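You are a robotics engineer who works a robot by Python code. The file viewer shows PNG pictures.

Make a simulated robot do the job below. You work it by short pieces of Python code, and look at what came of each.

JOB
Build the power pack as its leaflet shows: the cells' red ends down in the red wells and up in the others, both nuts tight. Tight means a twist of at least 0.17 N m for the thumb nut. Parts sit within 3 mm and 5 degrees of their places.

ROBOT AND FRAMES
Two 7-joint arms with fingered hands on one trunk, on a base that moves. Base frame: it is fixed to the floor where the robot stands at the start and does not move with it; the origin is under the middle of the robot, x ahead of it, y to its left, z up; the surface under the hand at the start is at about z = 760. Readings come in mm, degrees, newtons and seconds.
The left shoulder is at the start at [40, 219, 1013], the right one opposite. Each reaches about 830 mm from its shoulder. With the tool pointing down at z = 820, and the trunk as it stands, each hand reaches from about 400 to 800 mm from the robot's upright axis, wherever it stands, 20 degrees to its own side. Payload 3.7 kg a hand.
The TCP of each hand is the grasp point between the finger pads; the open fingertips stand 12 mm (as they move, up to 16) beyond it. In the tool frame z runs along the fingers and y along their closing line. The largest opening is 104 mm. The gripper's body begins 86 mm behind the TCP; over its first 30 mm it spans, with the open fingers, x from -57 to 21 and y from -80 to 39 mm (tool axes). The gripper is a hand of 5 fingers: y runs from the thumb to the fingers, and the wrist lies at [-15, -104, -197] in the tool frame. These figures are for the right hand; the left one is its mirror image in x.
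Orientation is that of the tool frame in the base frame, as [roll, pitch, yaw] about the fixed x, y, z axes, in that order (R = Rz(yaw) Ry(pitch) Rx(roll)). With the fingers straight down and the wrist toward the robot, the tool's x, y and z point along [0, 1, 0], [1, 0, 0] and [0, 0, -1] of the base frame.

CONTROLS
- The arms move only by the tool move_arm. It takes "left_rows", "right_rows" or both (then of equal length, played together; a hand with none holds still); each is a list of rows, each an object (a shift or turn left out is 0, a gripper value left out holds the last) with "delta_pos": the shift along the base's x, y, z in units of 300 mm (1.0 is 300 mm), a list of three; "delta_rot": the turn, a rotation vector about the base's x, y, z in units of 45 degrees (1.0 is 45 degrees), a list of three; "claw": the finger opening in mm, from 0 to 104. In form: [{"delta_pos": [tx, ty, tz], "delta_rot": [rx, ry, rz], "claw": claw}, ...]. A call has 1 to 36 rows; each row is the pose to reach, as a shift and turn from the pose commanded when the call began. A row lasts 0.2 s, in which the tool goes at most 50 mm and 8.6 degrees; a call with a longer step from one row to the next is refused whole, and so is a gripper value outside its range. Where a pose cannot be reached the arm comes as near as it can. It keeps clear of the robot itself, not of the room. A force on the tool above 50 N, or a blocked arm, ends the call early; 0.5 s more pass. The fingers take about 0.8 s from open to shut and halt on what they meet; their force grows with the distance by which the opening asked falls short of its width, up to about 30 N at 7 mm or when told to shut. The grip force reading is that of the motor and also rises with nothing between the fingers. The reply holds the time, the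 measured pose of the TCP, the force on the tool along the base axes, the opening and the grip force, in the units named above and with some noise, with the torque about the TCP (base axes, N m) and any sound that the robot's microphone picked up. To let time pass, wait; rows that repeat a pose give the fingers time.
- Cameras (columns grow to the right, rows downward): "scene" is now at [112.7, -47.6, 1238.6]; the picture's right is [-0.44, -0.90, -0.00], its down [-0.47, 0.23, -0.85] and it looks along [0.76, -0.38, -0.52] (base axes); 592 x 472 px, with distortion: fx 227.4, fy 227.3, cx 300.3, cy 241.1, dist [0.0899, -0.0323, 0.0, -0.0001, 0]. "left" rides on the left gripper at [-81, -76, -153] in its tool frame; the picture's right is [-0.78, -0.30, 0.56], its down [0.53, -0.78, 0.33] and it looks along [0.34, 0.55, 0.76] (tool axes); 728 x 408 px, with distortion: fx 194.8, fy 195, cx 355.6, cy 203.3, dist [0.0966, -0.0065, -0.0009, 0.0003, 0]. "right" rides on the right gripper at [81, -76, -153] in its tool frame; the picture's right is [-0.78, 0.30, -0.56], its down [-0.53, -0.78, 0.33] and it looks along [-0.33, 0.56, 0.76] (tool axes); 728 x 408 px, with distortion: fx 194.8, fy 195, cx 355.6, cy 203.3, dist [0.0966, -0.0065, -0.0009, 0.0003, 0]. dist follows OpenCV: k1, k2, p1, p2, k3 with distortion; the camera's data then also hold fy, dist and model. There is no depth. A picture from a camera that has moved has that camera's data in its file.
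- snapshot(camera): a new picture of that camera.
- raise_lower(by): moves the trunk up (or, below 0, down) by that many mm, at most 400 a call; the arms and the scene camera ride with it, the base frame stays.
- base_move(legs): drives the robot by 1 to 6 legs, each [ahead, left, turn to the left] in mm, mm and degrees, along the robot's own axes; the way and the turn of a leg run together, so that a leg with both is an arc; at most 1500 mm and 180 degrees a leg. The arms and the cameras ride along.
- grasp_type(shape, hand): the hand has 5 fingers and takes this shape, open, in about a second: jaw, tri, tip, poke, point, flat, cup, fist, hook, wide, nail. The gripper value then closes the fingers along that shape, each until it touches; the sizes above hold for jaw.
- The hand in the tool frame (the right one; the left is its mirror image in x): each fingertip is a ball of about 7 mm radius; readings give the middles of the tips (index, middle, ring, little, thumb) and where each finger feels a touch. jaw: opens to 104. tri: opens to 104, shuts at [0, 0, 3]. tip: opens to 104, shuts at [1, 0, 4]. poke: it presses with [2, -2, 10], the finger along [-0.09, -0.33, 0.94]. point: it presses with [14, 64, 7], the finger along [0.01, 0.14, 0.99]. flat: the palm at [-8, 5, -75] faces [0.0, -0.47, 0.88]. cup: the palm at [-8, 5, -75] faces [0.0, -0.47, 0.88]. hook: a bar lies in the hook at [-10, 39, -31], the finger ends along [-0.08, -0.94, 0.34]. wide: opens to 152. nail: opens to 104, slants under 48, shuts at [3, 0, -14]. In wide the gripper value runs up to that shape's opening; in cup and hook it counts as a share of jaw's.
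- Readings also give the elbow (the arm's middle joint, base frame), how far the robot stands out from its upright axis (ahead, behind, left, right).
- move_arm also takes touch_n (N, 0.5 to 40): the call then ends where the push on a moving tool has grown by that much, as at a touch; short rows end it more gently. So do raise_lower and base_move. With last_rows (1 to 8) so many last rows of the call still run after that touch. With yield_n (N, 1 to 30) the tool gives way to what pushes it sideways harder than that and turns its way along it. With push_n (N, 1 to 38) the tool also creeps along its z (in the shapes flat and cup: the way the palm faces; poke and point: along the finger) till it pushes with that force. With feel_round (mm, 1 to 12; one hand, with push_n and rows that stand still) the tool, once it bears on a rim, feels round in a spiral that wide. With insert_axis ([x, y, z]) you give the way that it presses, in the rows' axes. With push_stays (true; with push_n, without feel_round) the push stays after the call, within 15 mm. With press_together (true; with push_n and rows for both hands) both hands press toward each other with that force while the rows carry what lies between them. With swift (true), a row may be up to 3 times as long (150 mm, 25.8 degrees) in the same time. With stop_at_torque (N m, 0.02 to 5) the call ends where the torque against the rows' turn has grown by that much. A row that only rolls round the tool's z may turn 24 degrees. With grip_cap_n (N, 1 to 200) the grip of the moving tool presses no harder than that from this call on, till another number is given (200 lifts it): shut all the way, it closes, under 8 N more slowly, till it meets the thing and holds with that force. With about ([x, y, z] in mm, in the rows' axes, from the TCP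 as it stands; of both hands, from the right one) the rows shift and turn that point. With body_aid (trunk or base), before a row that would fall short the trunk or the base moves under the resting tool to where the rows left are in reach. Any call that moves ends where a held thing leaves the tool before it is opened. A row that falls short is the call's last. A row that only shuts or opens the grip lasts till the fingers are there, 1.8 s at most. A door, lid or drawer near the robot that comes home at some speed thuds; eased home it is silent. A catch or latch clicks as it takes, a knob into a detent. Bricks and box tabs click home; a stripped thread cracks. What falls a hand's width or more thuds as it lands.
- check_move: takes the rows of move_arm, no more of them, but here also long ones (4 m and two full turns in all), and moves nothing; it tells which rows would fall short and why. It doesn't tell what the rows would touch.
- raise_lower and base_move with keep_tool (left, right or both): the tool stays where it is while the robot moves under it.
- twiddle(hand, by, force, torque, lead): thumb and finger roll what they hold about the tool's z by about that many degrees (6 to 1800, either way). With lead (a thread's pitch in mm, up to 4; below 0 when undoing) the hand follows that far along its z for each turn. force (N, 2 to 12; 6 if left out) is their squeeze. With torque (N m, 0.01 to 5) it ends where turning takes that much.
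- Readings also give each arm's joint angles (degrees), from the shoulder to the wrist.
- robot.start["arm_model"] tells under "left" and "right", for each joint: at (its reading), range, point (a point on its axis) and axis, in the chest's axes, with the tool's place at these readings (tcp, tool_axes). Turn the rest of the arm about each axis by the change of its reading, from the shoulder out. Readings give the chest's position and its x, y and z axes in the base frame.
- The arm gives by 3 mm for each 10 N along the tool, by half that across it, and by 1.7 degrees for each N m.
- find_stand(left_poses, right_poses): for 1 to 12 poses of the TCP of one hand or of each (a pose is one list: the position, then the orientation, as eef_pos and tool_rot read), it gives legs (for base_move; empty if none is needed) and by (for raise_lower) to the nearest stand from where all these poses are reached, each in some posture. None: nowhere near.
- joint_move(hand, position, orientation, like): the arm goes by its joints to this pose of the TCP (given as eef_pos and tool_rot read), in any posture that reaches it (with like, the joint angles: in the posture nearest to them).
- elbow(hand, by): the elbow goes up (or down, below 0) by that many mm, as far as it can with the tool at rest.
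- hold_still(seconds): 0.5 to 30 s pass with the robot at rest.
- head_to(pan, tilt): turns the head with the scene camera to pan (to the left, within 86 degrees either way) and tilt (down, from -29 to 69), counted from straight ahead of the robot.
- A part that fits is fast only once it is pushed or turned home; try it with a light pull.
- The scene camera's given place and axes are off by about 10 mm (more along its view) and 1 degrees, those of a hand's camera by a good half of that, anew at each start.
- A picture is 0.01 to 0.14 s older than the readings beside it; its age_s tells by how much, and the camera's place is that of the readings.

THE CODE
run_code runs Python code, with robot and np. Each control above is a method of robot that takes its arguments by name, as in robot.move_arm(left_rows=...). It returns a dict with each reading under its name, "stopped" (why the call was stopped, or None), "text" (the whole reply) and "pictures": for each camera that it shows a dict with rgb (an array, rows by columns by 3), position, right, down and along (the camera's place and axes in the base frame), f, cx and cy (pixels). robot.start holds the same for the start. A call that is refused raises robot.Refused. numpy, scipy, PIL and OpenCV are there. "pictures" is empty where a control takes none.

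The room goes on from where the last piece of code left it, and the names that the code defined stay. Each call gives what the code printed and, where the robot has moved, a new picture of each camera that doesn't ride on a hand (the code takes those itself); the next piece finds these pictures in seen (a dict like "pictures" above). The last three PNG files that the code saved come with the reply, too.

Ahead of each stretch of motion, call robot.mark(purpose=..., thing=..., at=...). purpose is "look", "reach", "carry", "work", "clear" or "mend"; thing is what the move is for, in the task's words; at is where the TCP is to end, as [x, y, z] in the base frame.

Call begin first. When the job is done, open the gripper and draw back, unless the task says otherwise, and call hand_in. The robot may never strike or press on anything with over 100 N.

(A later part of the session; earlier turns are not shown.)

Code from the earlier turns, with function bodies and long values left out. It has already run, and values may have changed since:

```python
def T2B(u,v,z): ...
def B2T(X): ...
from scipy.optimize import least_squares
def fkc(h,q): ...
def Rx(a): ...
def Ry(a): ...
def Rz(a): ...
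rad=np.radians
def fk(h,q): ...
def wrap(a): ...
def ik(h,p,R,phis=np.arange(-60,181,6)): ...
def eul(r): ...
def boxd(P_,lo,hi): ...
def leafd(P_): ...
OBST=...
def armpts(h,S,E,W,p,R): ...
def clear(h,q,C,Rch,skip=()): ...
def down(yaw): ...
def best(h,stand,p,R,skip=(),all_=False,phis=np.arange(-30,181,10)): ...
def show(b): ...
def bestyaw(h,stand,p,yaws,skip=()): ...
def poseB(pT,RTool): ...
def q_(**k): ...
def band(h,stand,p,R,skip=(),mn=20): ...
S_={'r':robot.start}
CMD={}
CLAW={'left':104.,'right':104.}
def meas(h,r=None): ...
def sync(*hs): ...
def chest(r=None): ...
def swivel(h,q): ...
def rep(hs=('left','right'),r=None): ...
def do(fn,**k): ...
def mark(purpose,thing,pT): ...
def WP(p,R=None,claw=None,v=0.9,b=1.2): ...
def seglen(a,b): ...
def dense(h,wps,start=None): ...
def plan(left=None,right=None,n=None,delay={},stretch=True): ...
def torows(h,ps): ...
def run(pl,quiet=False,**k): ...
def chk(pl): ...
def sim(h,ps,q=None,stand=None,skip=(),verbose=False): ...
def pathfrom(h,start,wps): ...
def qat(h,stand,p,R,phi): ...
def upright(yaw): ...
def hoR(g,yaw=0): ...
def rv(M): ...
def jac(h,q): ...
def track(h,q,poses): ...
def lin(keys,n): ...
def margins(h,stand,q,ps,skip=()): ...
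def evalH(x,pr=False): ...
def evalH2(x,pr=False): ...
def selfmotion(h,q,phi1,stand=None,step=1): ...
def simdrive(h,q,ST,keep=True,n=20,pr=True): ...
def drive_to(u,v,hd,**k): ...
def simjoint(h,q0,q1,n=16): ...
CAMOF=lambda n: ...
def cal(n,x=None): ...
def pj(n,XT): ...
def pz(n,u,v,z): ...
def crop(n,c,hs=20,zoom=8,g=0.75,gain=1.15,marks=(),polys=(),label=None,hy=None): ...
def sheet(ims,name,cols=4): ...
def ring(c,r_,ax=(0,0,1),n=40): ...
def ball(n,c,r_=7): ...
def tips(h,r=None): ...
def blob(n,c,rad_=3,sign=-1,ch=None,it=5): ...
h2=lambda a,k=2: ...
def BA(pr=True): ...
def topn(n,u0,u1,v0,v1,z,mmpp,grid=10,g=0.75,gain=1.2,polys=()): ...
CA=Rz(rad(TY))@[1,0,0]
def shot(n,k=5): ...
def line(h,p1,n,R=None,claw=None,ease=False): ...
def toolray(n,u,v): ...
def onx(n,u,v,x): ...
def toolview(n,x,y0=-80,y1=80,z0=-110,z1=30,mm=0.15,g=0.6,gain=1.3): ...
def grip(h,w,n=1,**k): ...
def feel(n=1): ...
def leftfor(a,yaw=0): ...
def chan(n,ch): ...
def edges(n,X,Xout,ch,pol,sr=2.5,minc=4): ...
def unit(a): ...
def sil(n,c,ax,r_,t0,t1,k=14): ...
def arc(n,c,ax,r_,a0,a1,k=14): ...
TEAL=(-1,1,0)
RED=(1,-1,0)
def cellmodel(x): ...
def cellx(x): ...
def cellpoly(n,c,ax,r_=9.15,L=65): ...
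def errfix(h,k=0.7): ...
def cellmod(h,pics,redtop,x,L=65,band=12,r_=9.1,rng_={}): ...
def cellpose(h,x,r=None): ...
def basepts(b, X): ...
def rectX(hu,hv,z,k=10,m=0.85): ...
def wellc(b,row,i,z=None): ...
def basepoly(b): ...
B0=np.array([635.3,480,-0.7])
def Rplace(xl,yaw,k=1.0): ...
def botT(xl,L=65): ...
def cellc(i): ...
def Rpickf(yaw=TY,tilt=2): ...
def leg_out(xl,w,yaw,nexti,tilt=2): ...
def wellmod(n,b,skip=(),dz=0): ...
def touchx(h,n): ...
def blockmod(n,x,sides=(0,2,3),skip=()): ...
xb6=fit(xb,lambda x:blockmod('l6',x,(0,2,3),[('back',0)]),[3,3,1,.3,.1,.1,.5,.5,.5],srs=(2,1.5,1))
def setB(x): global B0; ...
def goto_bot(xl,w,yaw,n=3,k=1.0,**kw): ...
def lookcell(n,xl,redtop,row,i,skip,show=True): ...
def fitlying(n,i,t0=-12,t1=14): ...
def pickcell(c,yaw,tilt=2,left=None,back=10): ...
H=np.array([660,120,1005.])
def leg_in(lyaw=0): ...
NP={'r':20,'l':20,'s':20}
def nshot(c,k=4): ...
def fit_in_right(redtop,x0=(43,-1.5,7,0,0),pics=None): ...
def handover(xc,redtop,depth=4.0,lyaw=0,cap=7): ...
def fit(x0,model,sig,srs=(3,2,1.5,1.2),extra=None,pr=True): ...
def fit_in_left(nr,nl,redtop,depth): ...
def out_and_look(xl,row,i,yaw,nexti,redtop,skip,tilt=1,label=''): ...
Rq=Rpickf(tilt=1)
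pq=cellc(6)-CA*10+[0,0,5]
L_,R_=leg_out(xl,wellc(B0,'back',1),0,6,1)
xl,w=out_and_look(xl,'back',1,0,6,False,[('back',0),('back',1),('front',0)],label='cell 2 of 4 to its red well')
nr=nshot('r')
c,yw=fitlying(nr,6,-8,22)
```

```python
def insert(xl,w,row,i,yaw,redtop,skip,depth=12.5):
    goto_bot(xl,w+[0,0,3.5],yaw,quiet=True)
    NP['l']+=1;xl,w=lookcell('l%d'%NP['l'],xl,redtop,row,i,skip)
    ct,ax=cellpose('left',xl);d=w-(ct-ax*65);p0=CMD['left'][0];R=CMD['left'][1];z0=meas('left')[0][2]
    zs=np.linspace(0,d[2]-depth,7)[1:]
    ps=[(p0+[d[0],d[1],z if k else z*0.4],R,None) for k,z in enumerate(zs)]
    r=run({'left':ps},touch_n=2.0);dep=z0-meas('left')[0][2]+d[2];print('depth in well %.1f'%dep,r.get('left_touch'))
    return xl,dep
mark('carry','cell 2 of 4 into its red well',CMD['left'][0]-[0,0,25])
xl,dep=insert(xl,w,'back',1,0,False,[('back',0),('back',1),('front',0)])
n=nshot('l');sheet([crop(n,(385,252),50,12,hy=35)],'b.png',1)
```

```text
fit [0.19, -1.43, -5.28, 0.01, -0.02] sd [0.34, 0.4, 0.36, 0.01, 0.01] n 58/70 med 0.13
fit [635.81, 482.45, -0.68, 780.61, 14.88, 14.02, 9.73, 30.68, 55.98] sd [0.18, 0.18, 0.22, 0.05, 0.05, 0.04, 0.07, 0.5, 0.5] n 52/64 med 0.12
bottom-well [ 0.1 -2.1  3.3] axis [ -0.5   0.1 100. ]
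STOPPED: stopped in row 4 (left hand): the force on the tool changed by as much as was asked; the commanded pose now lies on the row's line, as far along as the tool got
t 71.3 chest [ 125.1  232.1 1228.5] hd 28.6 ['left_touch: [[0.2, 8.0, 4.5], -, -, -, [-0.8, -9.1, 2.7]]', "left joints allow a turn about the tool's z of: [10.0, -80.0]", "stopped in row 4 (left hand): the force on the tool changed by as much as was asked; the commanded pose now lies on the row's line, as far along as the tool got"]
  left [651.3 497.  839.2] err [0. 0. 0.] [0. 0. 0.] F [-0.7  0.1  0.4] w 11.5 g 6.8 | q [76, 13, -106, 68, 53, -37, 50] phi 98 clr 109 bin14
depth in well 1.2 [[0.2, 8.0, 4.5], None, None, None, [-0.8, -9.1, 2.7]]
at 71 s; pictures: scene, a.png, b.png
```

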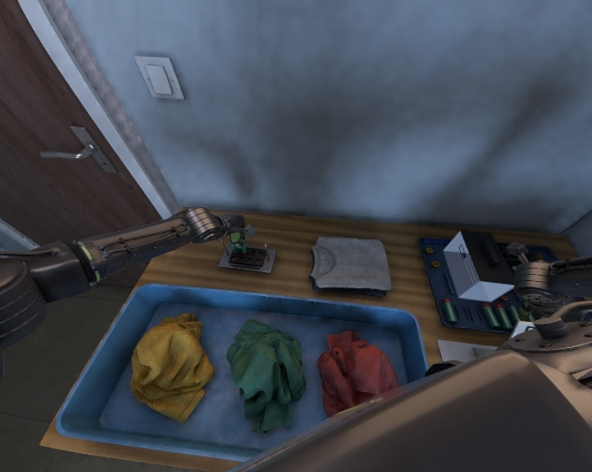

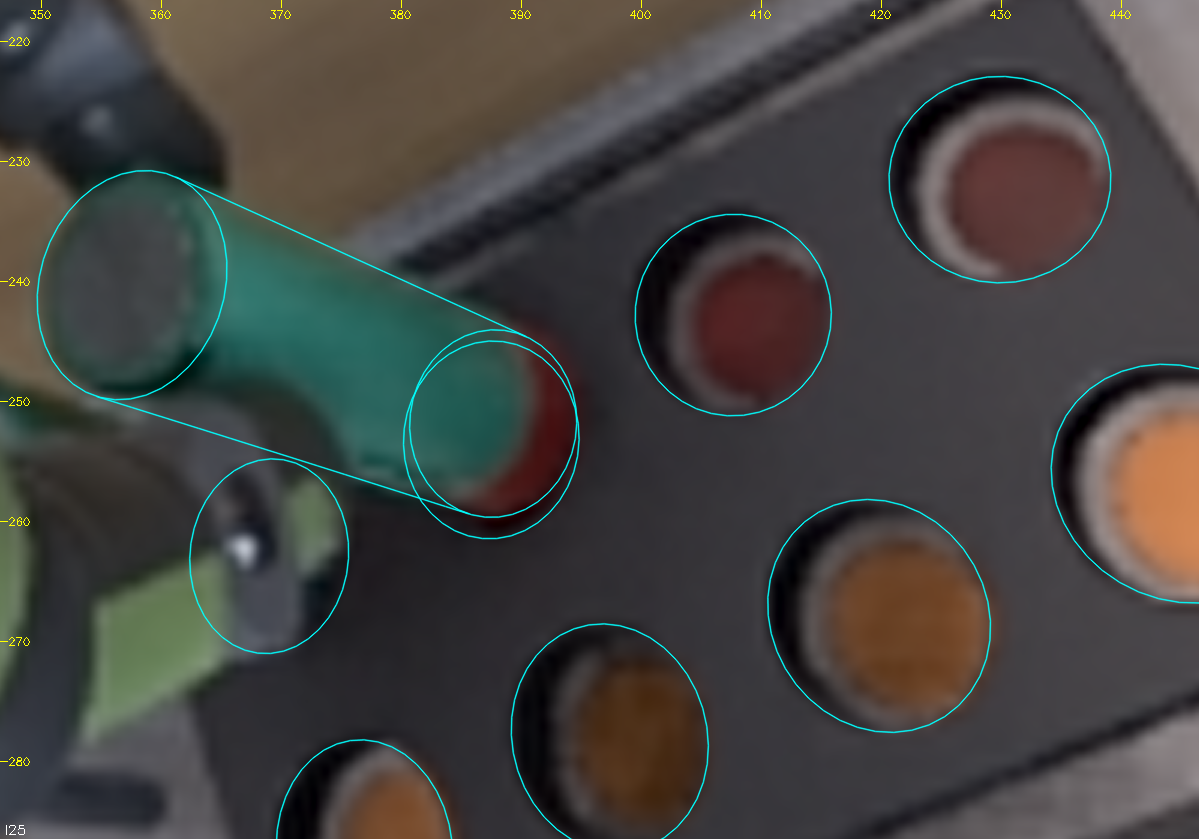

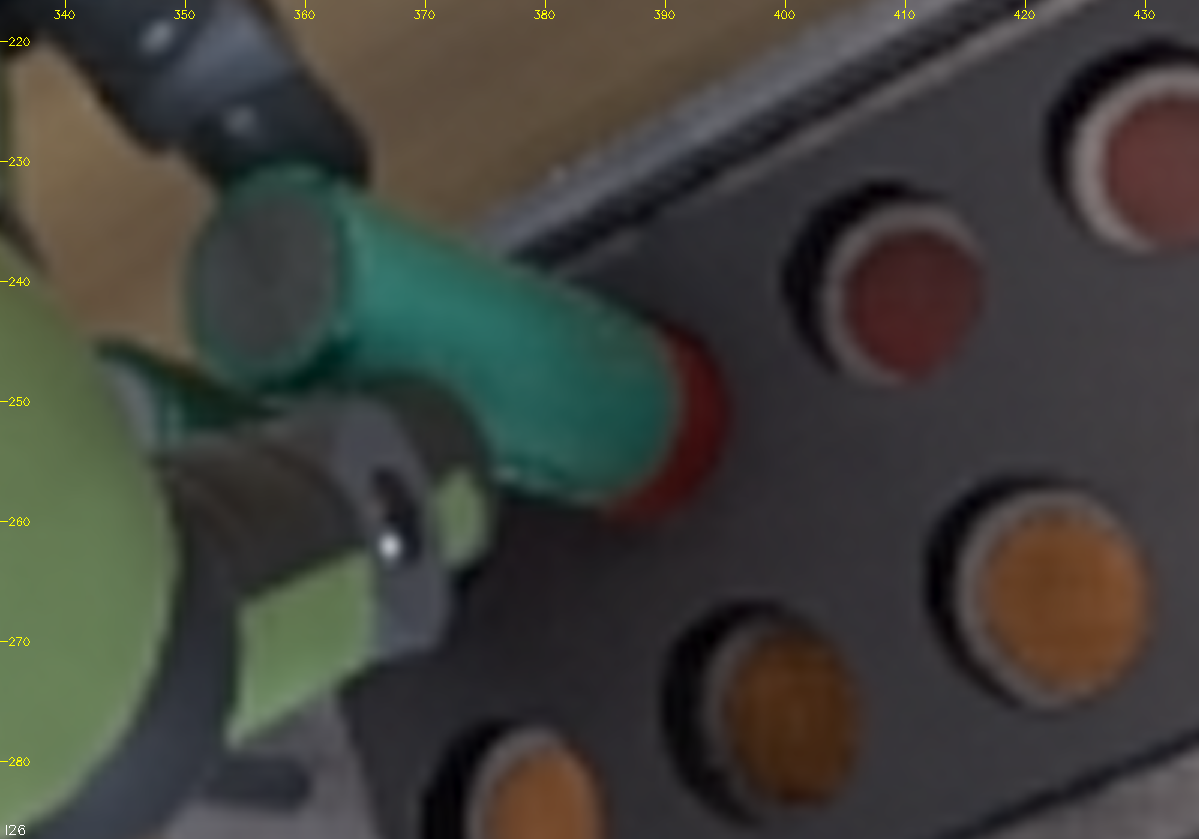

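```python
def botfit(n,c0,ax,redtop,zsig=0.3):
    def m(x):
        c=np.array(x[:3]);o=[]
        if not redtop:
            X,Xo=arc(n,c+ax*0.3,ax,x[3],-88,88,24);o.append((n,X,Xo,RED,1,5))
            X,Xo=arc(n,c+ax*10.4,ax,x[3],-70,70,16);o.append((n,X,Xo,TEAL,1,12))
        else:
            X,Xo=arc(n,c+ax*0.3,ax,x[3],-88,88,24);o.append((n,X,Xo,TEAL,1,5))
        o+=[(n,X,Xo,TEAL,1,8) for X,Xo in sil(n,c,ax,x[3],12,26,6)]
        return o
    return fit(list(c0)+[9.1],m,[2,2,zsig,0.15],srs=(2.5,1.5,1.2))
n='l26';skip=[('back',0),('back',1),('front',0)]
y=fit(xb6,lambda x:blockmod(n,x,(),skip),[2,2,.3,.05,.05,.05,.1,.5,.5],srs=(2,1.5,1));w=wellc(y[:3],'back',1)
ct,ax=cellpose('left',xl);cb=botfit(n,w,ax,False);print(cb[:3]-w, ct-ax*65-w)
sheet([crop(n,(389,252),20,24,hy=16,g=0.55,gain=1.5,polys=[pj(n,ring(cb[:3],cb[3],ax)),pj(n,ring(w,9.73))]),crop(n,(389,252),20,24,hy=16,g=0.55,gain=1.5)],'a.png',1)
```

```text
fit [635.3, 482.75, -0.76, 780.61, 14.87, 14.01, 9.7, 30.68, 55.98] sd [0.18, 0.18, 0.22, 0.05, 0.05, 0.04, 0.07, 0.5, 0.5] n 50/64 med 0.12
fit [649.52, 496.73, 780.61, 9.12] sd [0.24, 0.24, 0.3, 0.13] n 50/52 med 0.17
[-0.8  0.2  0. ] [-0.3  0.6 -1.2]
at 71 s; pictures: a.png
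```

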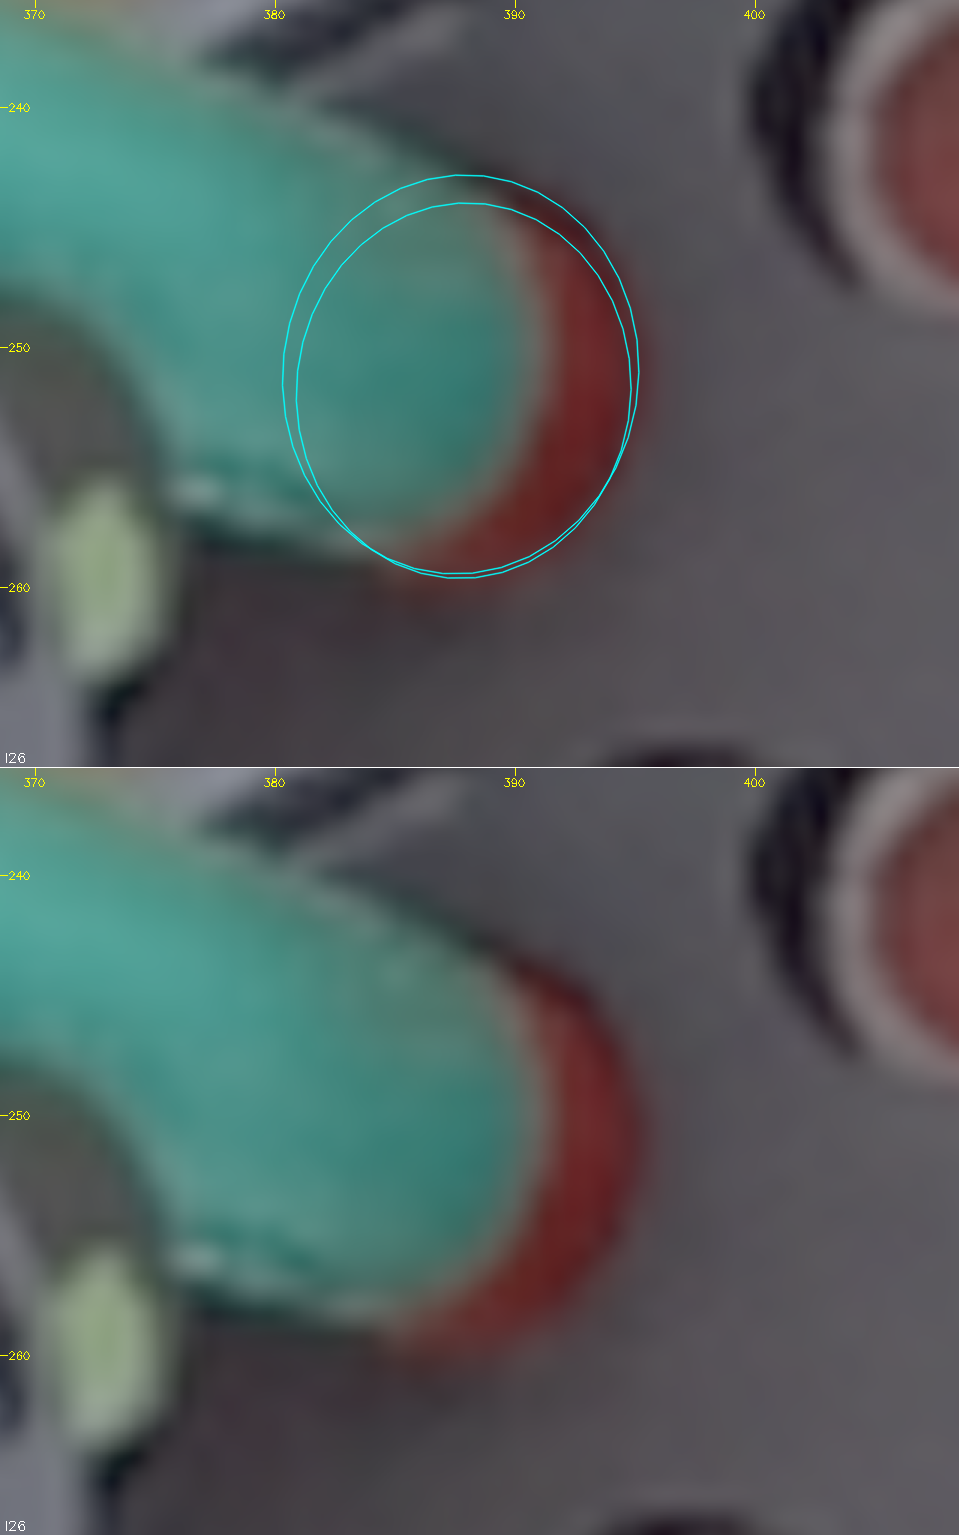

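```python
def nudge_down(d,depth=12,tn=2.5):
    p0,R=CMD['left'];z0=meas('left')[0][2]
    ps=[(p0+[d[0],d[1],0.3],R,None)]+[(p0+[d[0],d[1],-z],R,None) for z in np.linspace(0,depth,6)[1:]]
    r=run({'left':ps},touch_n=tn);print('went %.1f'%(z0-meas('left')[0][2]));return z0-meas('left')[0][2]
nudge_down([1.0,-0.3])
n=nshot('l');sheet([crop(n,(385,252),50,12,hy=35)],'b.png',1)
```

```text
STOPPED: stopped in row 4 (left hand): the force on the tool changed by as much as was asked; the commanded pose now lies on the row's line, as far along as the tool got
t 72.5 chest [ 125.   231.9 1228.5] hd 28.6 ['left_touch: [[-0.1, 9.1, 4.6], -, -, -, [-1.1, -8.3, 2.3]]', "left joints allow a turn about the tool's z of: [10.0, -80.0]", "stopped in row 4 (left hand): the force on the tool changed by as much as was asked; the commanded pose now lies on the row's line, as far along as the tool got"]
  left [652.  496.  838.9] err [0. 0. 0.] [0. 0. 0.] F [ 0.1 -0.3  0.7] w 11.9 g 6.8 | q [76, 12, -105, 68, 53, -37, 50] phi 98 clr 109 bin14
went 0.3
at 72 s; pictures: scene, b.png
```

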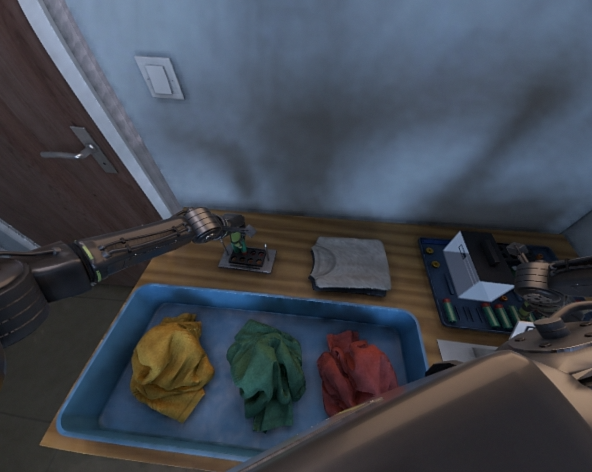

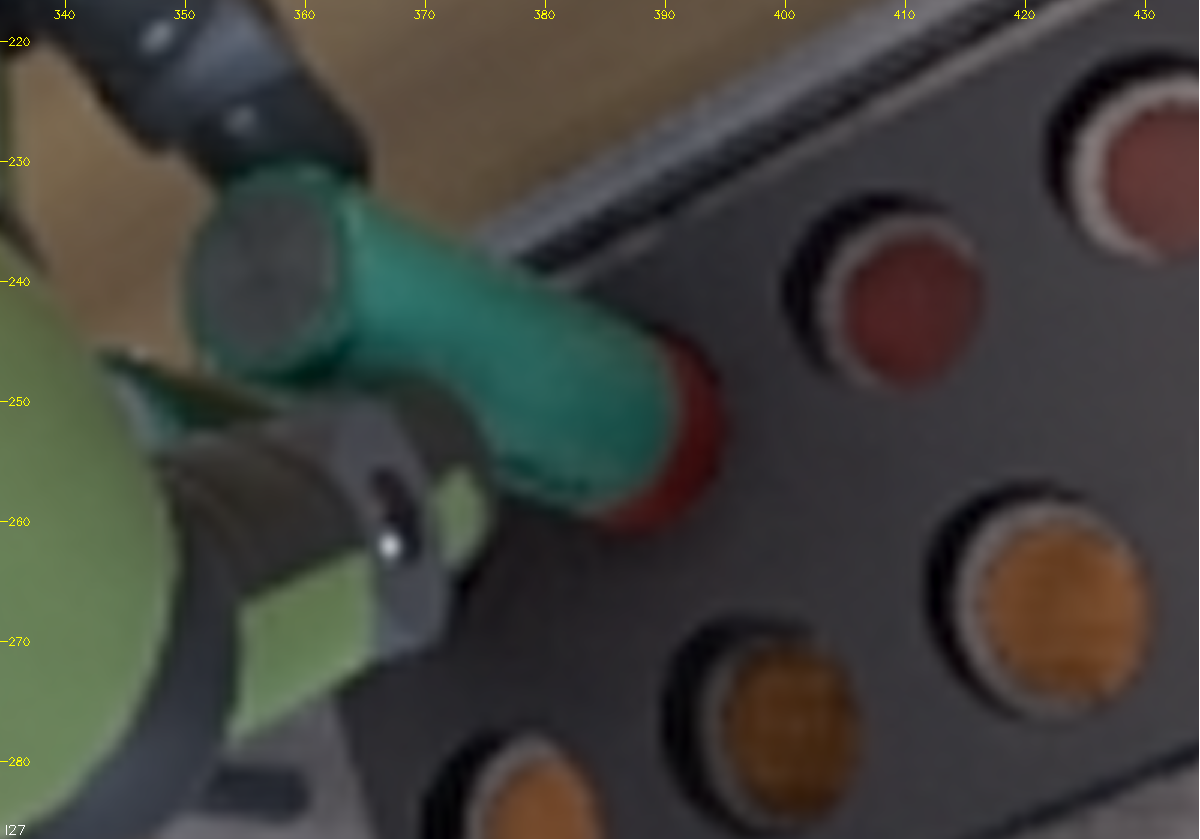

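```python
def offset(row,i,skip,redtop,h_,show=True):
    n=nshot('l',6)
    y=fit(xb6,lambda x:blockmod(n,x,(),skip),[2,2,.3,.05,.05,.05,.1,.5,.5],srs=(2,1.5,1));w=wellc(y[:3],row,i)
    ct,ax=cellpose('left',xl);cb=botfit(n,w+[0,0,h_],ax,redtop,0.05);print('offset',cb[:3]-w)
    if show: sheet([crop(n,pj(n,w)[0],20,18,hy=16,g=0.55,gain=1.5,polys=[pj(n,ring(cb[:3],cb[3],ax)),pj(n,ring(w,9.73))]),crop(n,pj(n,w)[0],20,18,hy=16,g=0.55,gain=1.5)],'a.png',2)
    return cb[:3]-w
z0=meas('left')[0][2]
run(line('left',CMD['left'][0]+[0,0,2.2],1),quiet=True);h_=meas('left')[0][2]-z0;print(h_)
d=offset('back',1,skip,False,2.0)
```

```text
2.6000000000000227
fit [635.98, 481.99, -0.7, 780.61, 14.87, 14.0, 9.67, 30.68, 55.98] sd [0.18, 0.18, 0.22, 0.05, 0.05, 0.04, 0.07, 0.5, 0.5] n 52/64 med 0.12
fit [650.61, 495.96, 782.61, 9.09] sd [0.2, 0.21, 0.05, 0.13] n 49/52 med 0.19
offset [-0.4  0.1  2. ]
at 73 s; pictures: scene, a.png
```

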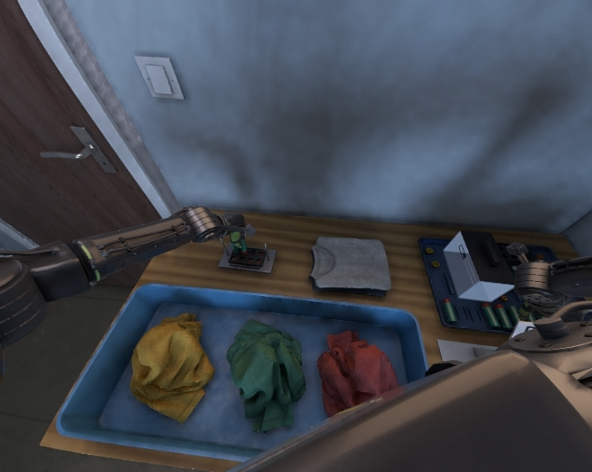

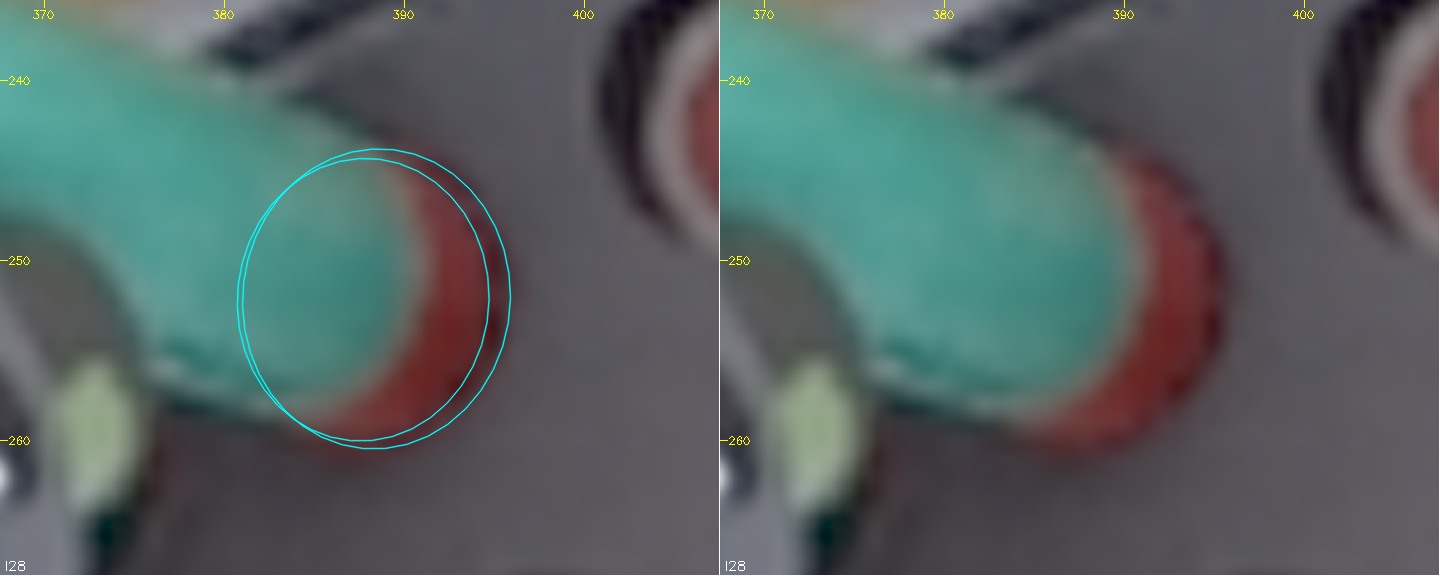

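```python
went=nudge_down([0.6,-0.1],14.5)
n=nshot('l');sheet([crop(n,(385,252),50,12,hy=35)],'b.png',1)
```

```text
STOPPED: stopped in row 6 (left hand): the force on the tool changed by as much as was asked; the commanded pose now lies on the row's line, as far along as the tool got
t 75.0 chest [ 125.2  232.  1228.5] hd 28.6 ['left_touch: [[0.0, 8.5, 4.4], -, -, -, [-0.6, -9.0, 2.9]]', "left joints allow a turn about the tool's z of: [10.0, -80.0]", "stopped in row 6 (left hand): the force on the tool changed by as much as was asked; the commanded pose now lies on the row's line, as far along as the tool got"]
  left [653.2 496.5 830.3] err [0. 0. 0.] [0. 0. 0.] F [-0.8  0.2  0.4] w 12.3 g 6.7 | q [75, 12, -105, 66, 52, -36, 49] phi 98 clr 104 bin13
went 11.2
at 75 s; pictures: scene, b.png
```

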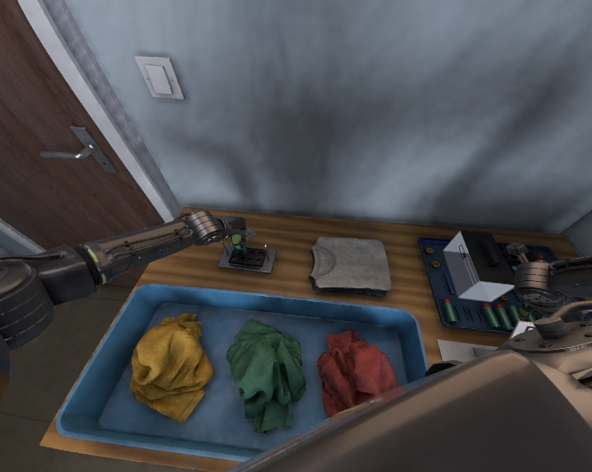

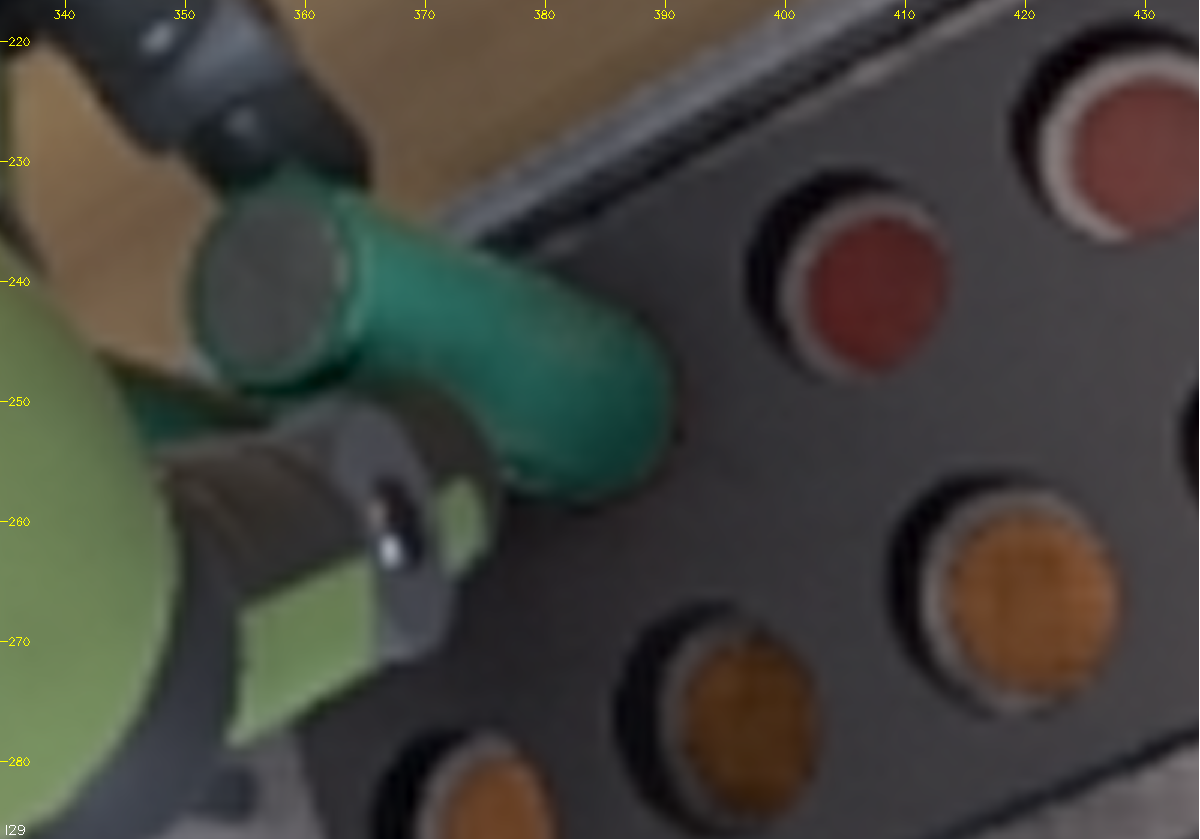

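```python
def pickcell(c,yaw,tilt=1,left=None,back=10):
    Rq=Rpickf(yaw,tilt);ax=Rz(rad(yaw))@[1,0,0];side=Rz(rad(yaw))@[0,1,0]
    g=c-ax*back+side*17.8+[0,0,-1.2]-Rq@[0,-17.5,3.3]
    g=g-(meas('right')[0]-CMD['right'][0])*[0.6,0.6,0.8]
    wp=[WP(g+[0,0,15],Rq,19.5,v=0.35,b=0.2),WP(g,Rq,v=0.12)]
    r=run(plan(right=wp,left=left,stretch=False))
    if r['stopped']: return False
    r=grip('right',0,grip_cap_n=5);t=tips('right')[[0,1,4]];print(t[:,2])
    return r['right_width']>9 and (t[0,2]+t[1,2])/4+t[2,2]/2<776.3
def release_pick(c,yw,label,tilt=1,up=60):
    mark('clear','cell in its well',CMD['left'][0]+[0,0,up])
    r=do('move_arm',left_rows=[{'claw':23.}]);CLAW['left']=23.
    mark('reach',label,c)
    return pickcell(c,yw,tilt,left=[WP(CMD['left'][0]+[0,0,up],v=0.4)])
ok=release_pick(c,yw,'cell 3 of 4, red end down')
if ok:
    pl=leg_in();mark('carry','cell 3 of 4, red end down',H);r=run(pl)
    if not r['stopped']: xc=fit_in_right(False)
```

```text
t 77.8 chest [ 126.7  231.8 1228.9] hd 28.6 ['right_touch: [-, [-8.0, 27.8, 4.6], -, -, [3.3, -20.2, 7.7]]', "left joints allow a turn about the tool's z of: [20.0, -90.0]", "right joints allow a turn about the tool's z of: [80.0, -70.0]"]
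  left [655.  496.2 888.9] err [ 1.8 -0.3 -1.4] [-0. -0. -0.] F [-0.4  0.5 -0.6] w 21.0 g 0.0 | q [80, 15, -102, 73, 56, -42, 48] phi 97 clr 142 bin14
  right [ 536.9 -304.1  778.6] err [-1.8 -2.9  2. ] [ 0.  -0.3  0. ] F [-0.1  0.   5.4] w 18.9 g 0.0 | q [17, 95, -85, 96, 42, -58, 157] phi 152 clr 8 handle16
t 78.9 chest [ 127.   231.7 1228.8] hd 28.6 ['left_mean force: [-0.13, -0.1, 0.14]', 'right_mean force: [0.18, 0.09, 4.03]', 'right_touch: [[8.0, 8.3, 5.4], [-8.5, 10.0, 6.3], -, -, [-0.4, -9.1, 5.6]]', "right joints allow a turn about the tool's z of: [80.0, -70.0]"]
  right [ 537.  -303.9  778.4] err [-1.7 -2.6  1.8] [ 0.1 -0.4  0.2] F [0.7 1.  2.1] w 14.7 g 4.9 | q [17, 95, -85, 96, 42, -58, 157] phi 152 clr 8 handle16
[775.7 776.2 773.9]
 sim right 21 rows: clr 11 handle16 @0 lim 14@16 err 0.1 dq 6 end [31, 103, -57, 127, 34, -18, 113] phi 113
 sim left 21 rows: clr 144 bin14 @0 lim 17@20 err 0.1 dq 2 end [75, -6, -84, 73, 69, -33, 69] phi 76
t 84.3 chest [ 126.3  231.3 1226.8] hd 28.6 ['right_touch: [[9.0, 7.7, 4.6], [-8.2, 7.7, 5.4], -, -, [-0.2, -9.2, 5.4]]', "left joints allow a turn about the tool's z of: [10.0, -60.0]", "right joints allow a turn about the tool's z of: [120.0, -360.0]"]
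  left [ 659.1  176.  1042.5] err [-0.9 -0.6 -0.8] [ 0.4  0.3 -0.1] F [-0.3  0.4  0.1] w 23.8 g 0.0 | q [76, -6, -85, 73, 69, -34, 69] phi 77 clr 196 wall15
  right [ 657.7  118.4 1006.1] err [-2.3 -1.6  1.1] [ 0.4 -0.3  0.4] F [-0.1 -0.4 -0.5] w 16.2 g 5.2 | q [33, 104, -59, 127, 34, -17, 113] phi 114 clr 93 shelf5
fit [43.69, -2.3, 6.8, -0.01, 0.02, -0.27, -1.03, 0.31] sd [0.28, 0.4, 0.78, 0.01, 0.01, 0.38, 0.68, 0.71] n 102/118 med 0.14
at 84 s; pictures: scene, a.png
```

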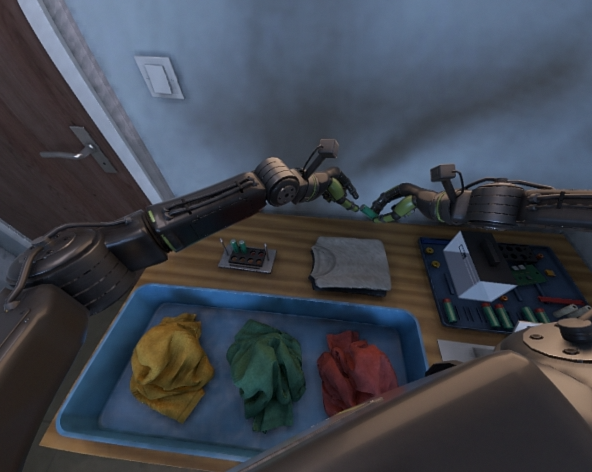

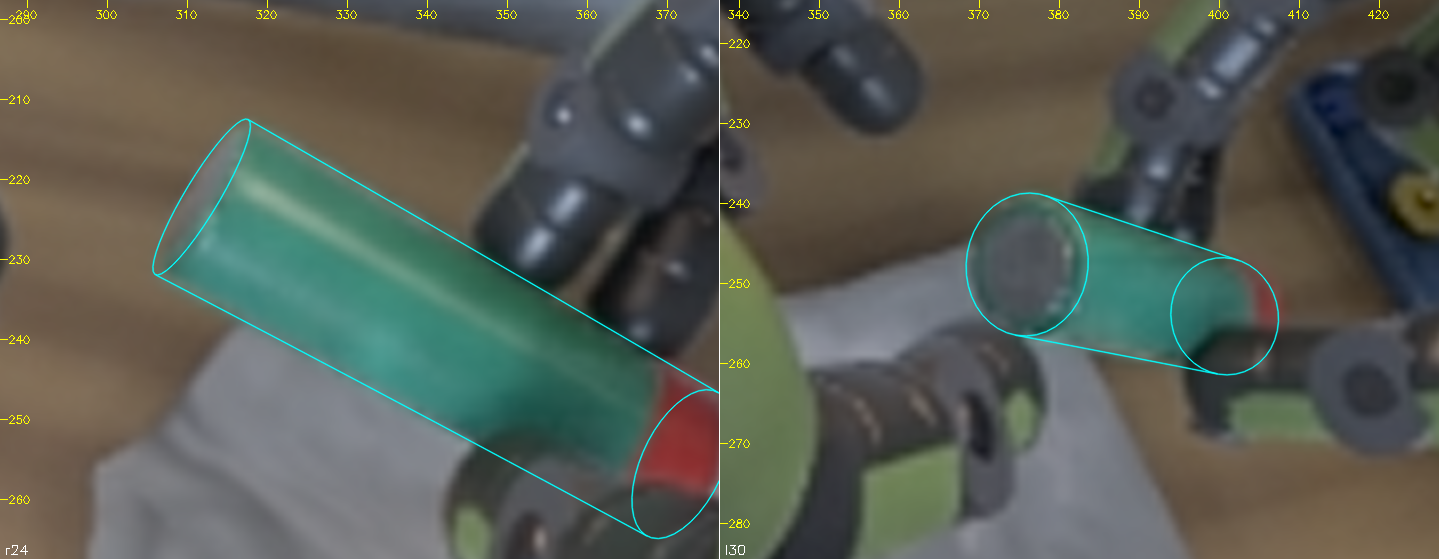

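```python
def handover(xc,redtop,depth=4.5,lyaw=0,cap=7):
    ct,ax=cellpose('right',xc);ct=ct+xc[5:8];RL=leftfor(ax,lyaw);gl=ct-RL@[-0.9,0,-depth]
    run(line('left',gl+errfix('left',1.0),3,RL,ease=True),quiet=True)
    n=nshot('l',3);p,R=meas('left');a=R.T@ax
    x=fit([-0.6,0,-depth,-a[0],-a[1]],lambda x:[m for m in cellmod('left',[n],redtop,x,rng_={'l':(-26,-14)})[:3 if not redtop else 4]],[2,2,0.5,.02,.02],srs=(3,2,1.2))
    if abs(x[0]+0.9)>1.5:
        print('recentre');run(line('left',CMD['left'][0]+R@[x[0]+0.9,0,0],1),quiet=True)
    r=grip('left',0,grip_cap_n=cap);t=r.get('left_touch')
    if not t or t[0] is None or t[4] is None or r['left_width']<9: print('NO HOLD');return None
    r=grip('right',26)
    return fit_in_left(nshot('r'),nshot('l'),redtop,depth)
ZRIM=780.2
def insert(xl,w,row,i,yaw,redtop,skip,depth=12.5):
    goto_bot(xl,w*[1,1,0]+[0,0,ZRIM+2.8],yaw,quiet=True)
    ct,ax=cellpose('left',xl);h_=(ct-ax*65)[2]-ZRIM
    d=offset(row,i,skip,redtop,h_)
    if np.hypot(d[0],d[1])>0.8:
        run(line('left',CMD['left'][0]-[d[0],d[1],0],1),quiet=True)
        ct,ax=cellpose('left',xl);h_=(ct-ax*65)[2]-ZRIM;d=offset(row,i,skip,redtop,h_)
    p0,R=CMD['left'];z0=meas('left')[0][2]
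    ps=[(p0+[-d[0],-d[1],-0.3],R,None)]+[(p0+[-d[0],-d[1],-z],R,None) for z in np.linspace(0,h_+depth,6)[1:]]
    r=run({'left':ps},touch_n=2.2);dep=z0-meas('left')[0][2]-h_;print('depth in well %.1f'%dep)
    return dep
mark('reach','top of cell 3',cellpose('right',xc)[0])
xl=handover(xc,False)
skip=[('back',0),('back',1),('back',2),('front',0),('front',1)]
if xl is not None:
    xl,w=out_and_look(xl,'back',2,0,7,False,skip,label='cell 3 of 4 to its red well')
    c,yw=fitlying(nshot('r'),7,-8,20)
```

```text
fit [-0.23, -0.54, -4.48, -0.0, 0.0] sd [0.49, 0.53, 0.49, 0.02, 0.02] n 28/42 med 0.04
t 86.6 chest [ 126.4  231.1 1226.8] hd 28.6 ['left_mean force: [0.56, 0.06, 0.16]', 'left_touch: [[0.5, 8.3, 4.3], -, -, -, [-0.1, -10.6, 3.2]]', 'right_mean force: [-0.39, 0.31, -0.35]', 'right_touch: [[8.1, 8.7, 5.0], [-8.8, 8.1, 5.1], -, -, [0.4, -8.8, 5.9]]', "left joints allow a turn about the tool's z of: [10.0, -60.0]"]
  left [ 656.2  153.6 1027. ] err [0.4 0.9 0.2] [ 0.5  0.2 -0.2] F [ 1.7  1.1 -0.6] w 8.9 g 7.1 | q [73, -8, -86, 73, 61, -32, 76] phi 75 clr 197 bin5
NO HOLD
at 87 s; pictures: scene
```

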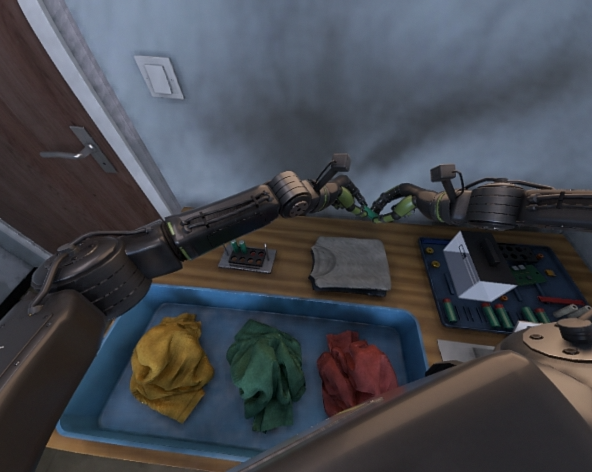

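```python
def held(h,minw=15):
    t=S_['r'].get(h+'_touch');return bool(t) and t[0] is not None and t[4] is not None and t[0][1]-t[4][1]>minw
def handover(xc,redtop,depth=4.5,lyaw=0,cap=7):
    ct,ax=cellpose('right',xc);ct=ct+xc[5:8];RL=leftfor(ax,lyaw);gl=ct-RL@[-0.9,0,-depth]
    run(line('left',gl+errfix('left',1.0),3,RL,ease=True),quiet=True)
    n=nshot('l',3);p,R=meas('left');a=R.T@ax
    x=fit([-0.6,0,-depth,-a[0],-a[1]],lambda x:[m for m in cellmod('left',[n],redtop,x,rng_={'l':(-26,-14)})[:3 if not redtop else 4]],[2,2,0.5,.02,.02],srs=(3,2,1.2))
    if abs(x[0]+0.9)>1.5:
        print('recentre');run(line('left',CMD['left'][0]+R@[x[0]+0.9,0,0],1),quiet=True)
    r=grip('left',0,grip_cap_n=cap)
    if not held('left'): print('NO HOLD');return None
    r=grip('right',26)
    return fit_in_left(nshot('r'),nshot('l'),redtop,depth)
r=grip('right',26);xl=fit_in_left(nshot('r'),nshot('l'),False,4.5)
xl,w=out_and_look(xl,'back',2,0,7,False,skip,label='cell 3 of 4 to its red well')
c,yw=fitlying(nshot('r'),7,-8,20)
```

```text
t 87.9 chest [ 126.4  231.1 1226.8] hd 28.6 ['left_mean force: [0.54, -0.1, -0.08]', 'left_touch: [[0.2, 7.0, 4.6], -, -, -, [-1.3, -11.3, 2.8]]', 'right_mean force: [-0.52, 0.27, -0.04]', "right joints allow a turn about the tool's z of: [120.0, -360.0]"]
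  right [ 657.8  118.1 1005.9] err [-2.2 -1.9  0.9] [ 0.4 -0.2  0.4] F [ 0.3 -0.7  0.4] w 23.9 g 0.1 | q [32, 104, -59, 127, 35, -17, 112] phi 114 clr 92 shelf5
fit [0.86, -1.81, -1.51, 0.02, -0.01, 0.8, 0.88, -0.8] sd [0.62, 0.57, 0.86, 0.01, 0.01, 0.55, 0.41, 0.76] n 95/140 med 0.09
 sim left 18 rows: clr 121 bin14 @14 lim 15@0 err 0.0 dq 4 end [78, 11, -104, 71, 53, -41, 52] phi 97
 sim right 18 rows: clr 39 leaf10 @17 lim 16@2 err 0.0 dq 6 end [20, 101, -87, 97, 46, -54, 151] phi 153
t 92.7 chest [ 125.2  230.5 1230.7] hd 28.6 ['left_touch: [[-0.3, 7.4, 5.1], -, -, -, [-1.6, -10.6, 3.0]]', "left joints allow a turn about the tool's z of: [20.0, -80.0]", "right joints allow a turn about the tool's z of: [100.0, -70.0]"]
  left [653.  465.9 856.3] err [ 0.8 -1.5 -1.8] [0.1 0.2 0.1] F [-0.3 -0.3 -0.7] w 10.2 g 3.1 | q [77, 10, -104, 70, 53, -42, 52] phi 96 clr 121 bin14
  right [ 536.8 -339.2  812.8] err [-2.2 -2.2 -1.7] [ 0.3 -0.2  0.5] F [-0.1 -0.   0.9] w 23.3 g 0.0 | q [19, 101, -88, 96, 45, -53, 152] phi 154 clr 36 leaf10
fit [0.85, -1.87, -1.44, -0.02, -0.03] sd [0.33, 0.38, 0.36, 0.01, 0.01] n 52/70 med 0.13
fit [635.67, 481.81, -0.68, 780.61, 14.86, 14.01, 9.72, 30.68, 55.98] sd [0.29, 0.26, 0.27, 0.05, 0.05, 0.05, 0.09, 0.5, 0.5] n 30/40 med 0.12
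bottom-well [-0.3 -3.3 12.2] axis [ 1.6  3.8 99.9]
fit [-337.37, 2.98] sd [0.25, 1.05] n 28/28 med 0.09
at 93 s; pictures: scene, b.png, a.png
```

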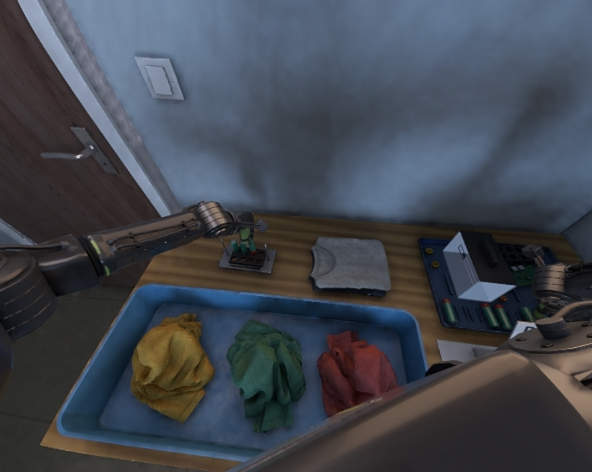

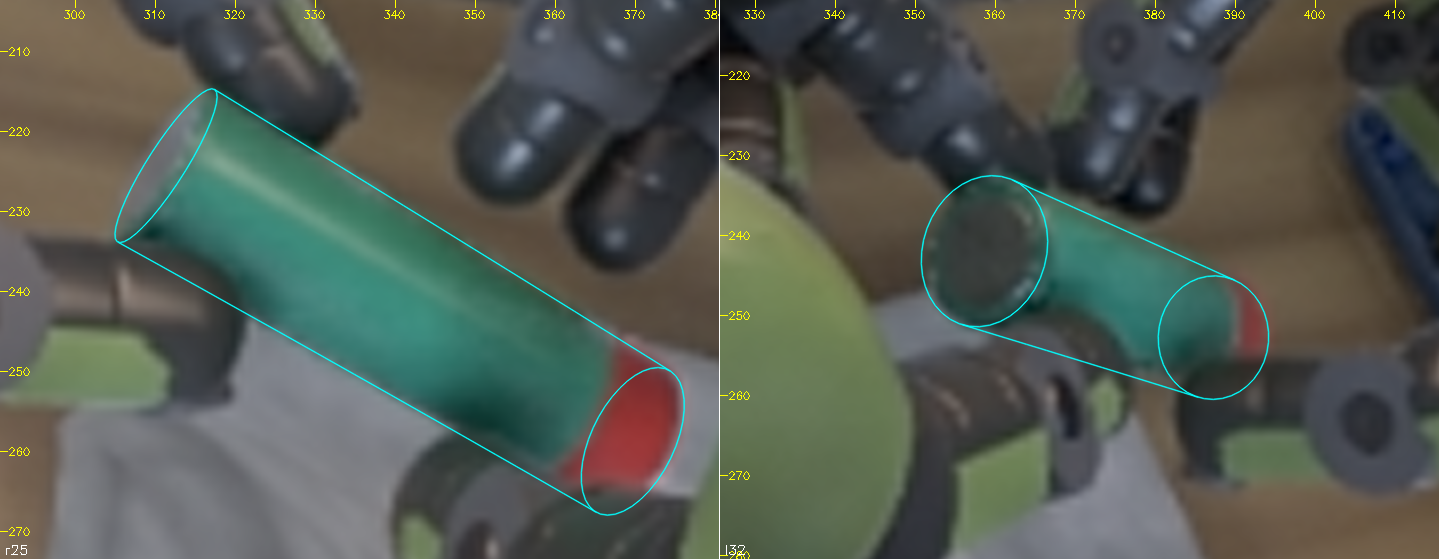

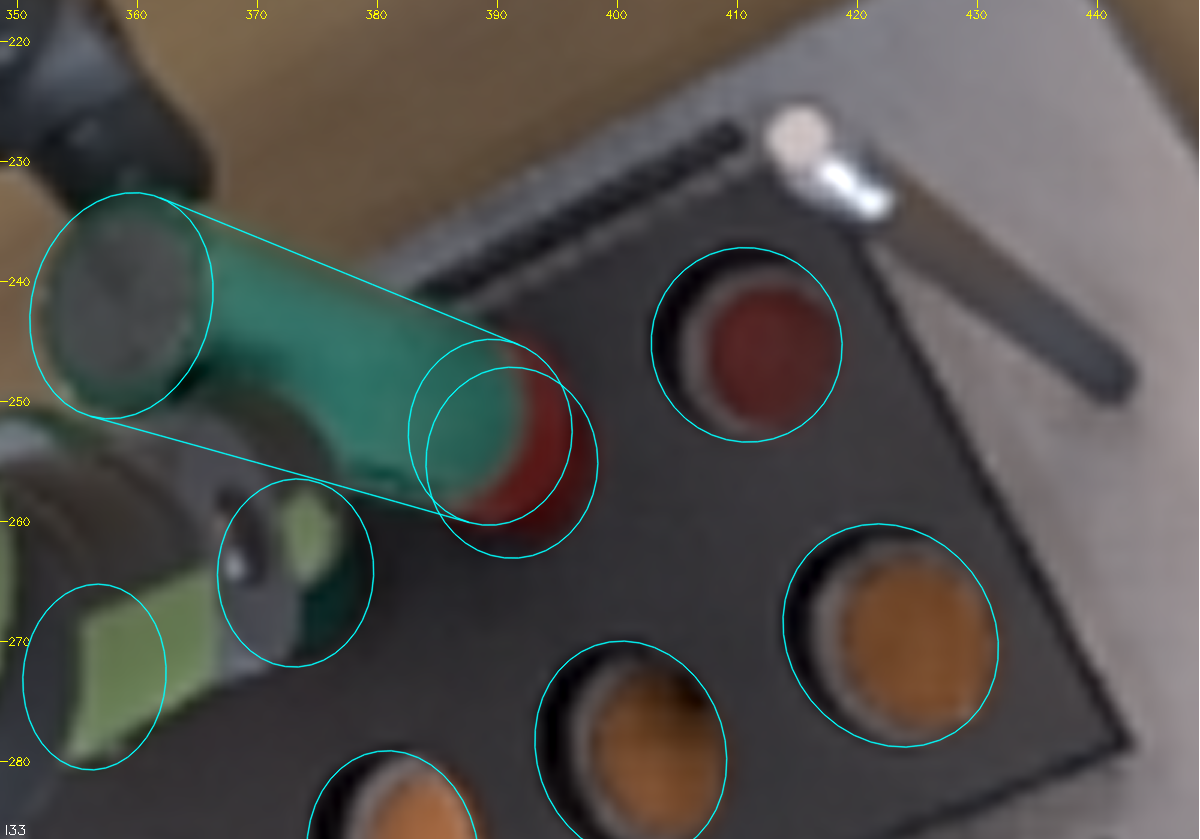

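```python
mark('carry','cell 3 of 4 into its red well',CMD['left'][0]-[0,0,23])
dep=insert(xl,w,'back',2,0,False,skip)
n=nshot('l');sheet([crop(n,(385,252),50,12,hy=35)],'b.png',1)
```

```text
fit [635.05, 481.63, -0.72, 780.61, 14.87, 14.02, 9.73, 30.68, 55.98] sd [0.29, 0.27, 0.27, 0.05, 0.05, 0.05, 0.09, 0.5, 0.5] n 28/40 med 0.1
fit [648.74, 469.01, 784.83, 9.14] sd [0.21, 0.23, 0.05, 0.13] n 47/52 med 0.17
offset [-1.   1.6  4.2]
fit [635.83, 482.35, -0.74, 780.61, 14.86, 14.01, 9.72, 30.68, 55.98] sd [0.27, 0.25, 0.26, 0.05, 0.05, 0.05, 0.09, 0.5, 0.5] n 28/40 med 0.1
fit [649.11, 467.7, 785.42, 9.14] sd [0.2, 0.21, 0.05, 0.13] n 50/52 med 0.24
offset [-1.4 -0.4  4.8]
STOPPED: stopped in row 6 (left hand): the force on the tool changed by as much as was asked; the commanded pose now lies on the row's line, as far along as the tool got
t 96.1 chest [ 125.4  231.8 1229.2] hd 28.6 ['left_touch: [[-0.3, 6.5, 5.2], -, -, -, [-0.8, -9.7, 2.7]]', "left joints allow a turn about the tool's z of: [20.0, -80.0]", "stopped in row 6 (left hand): the force on the tool changed by as much as was asked; the commanded pose now lies on the row's line, as far along as the tool got"]
  left [653.3 466.8 832.1] err [0. 0. 0.] [0. 0. 0.] F [-1.6  0.6  1.8] w 11.5 g 3.7 | q [75, 8, -106, 68, 48, -40, 55] phi 97 clr 107 bin13
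depth in well 11.7
at 96 s; pictures: scene, a.png, b.png
```

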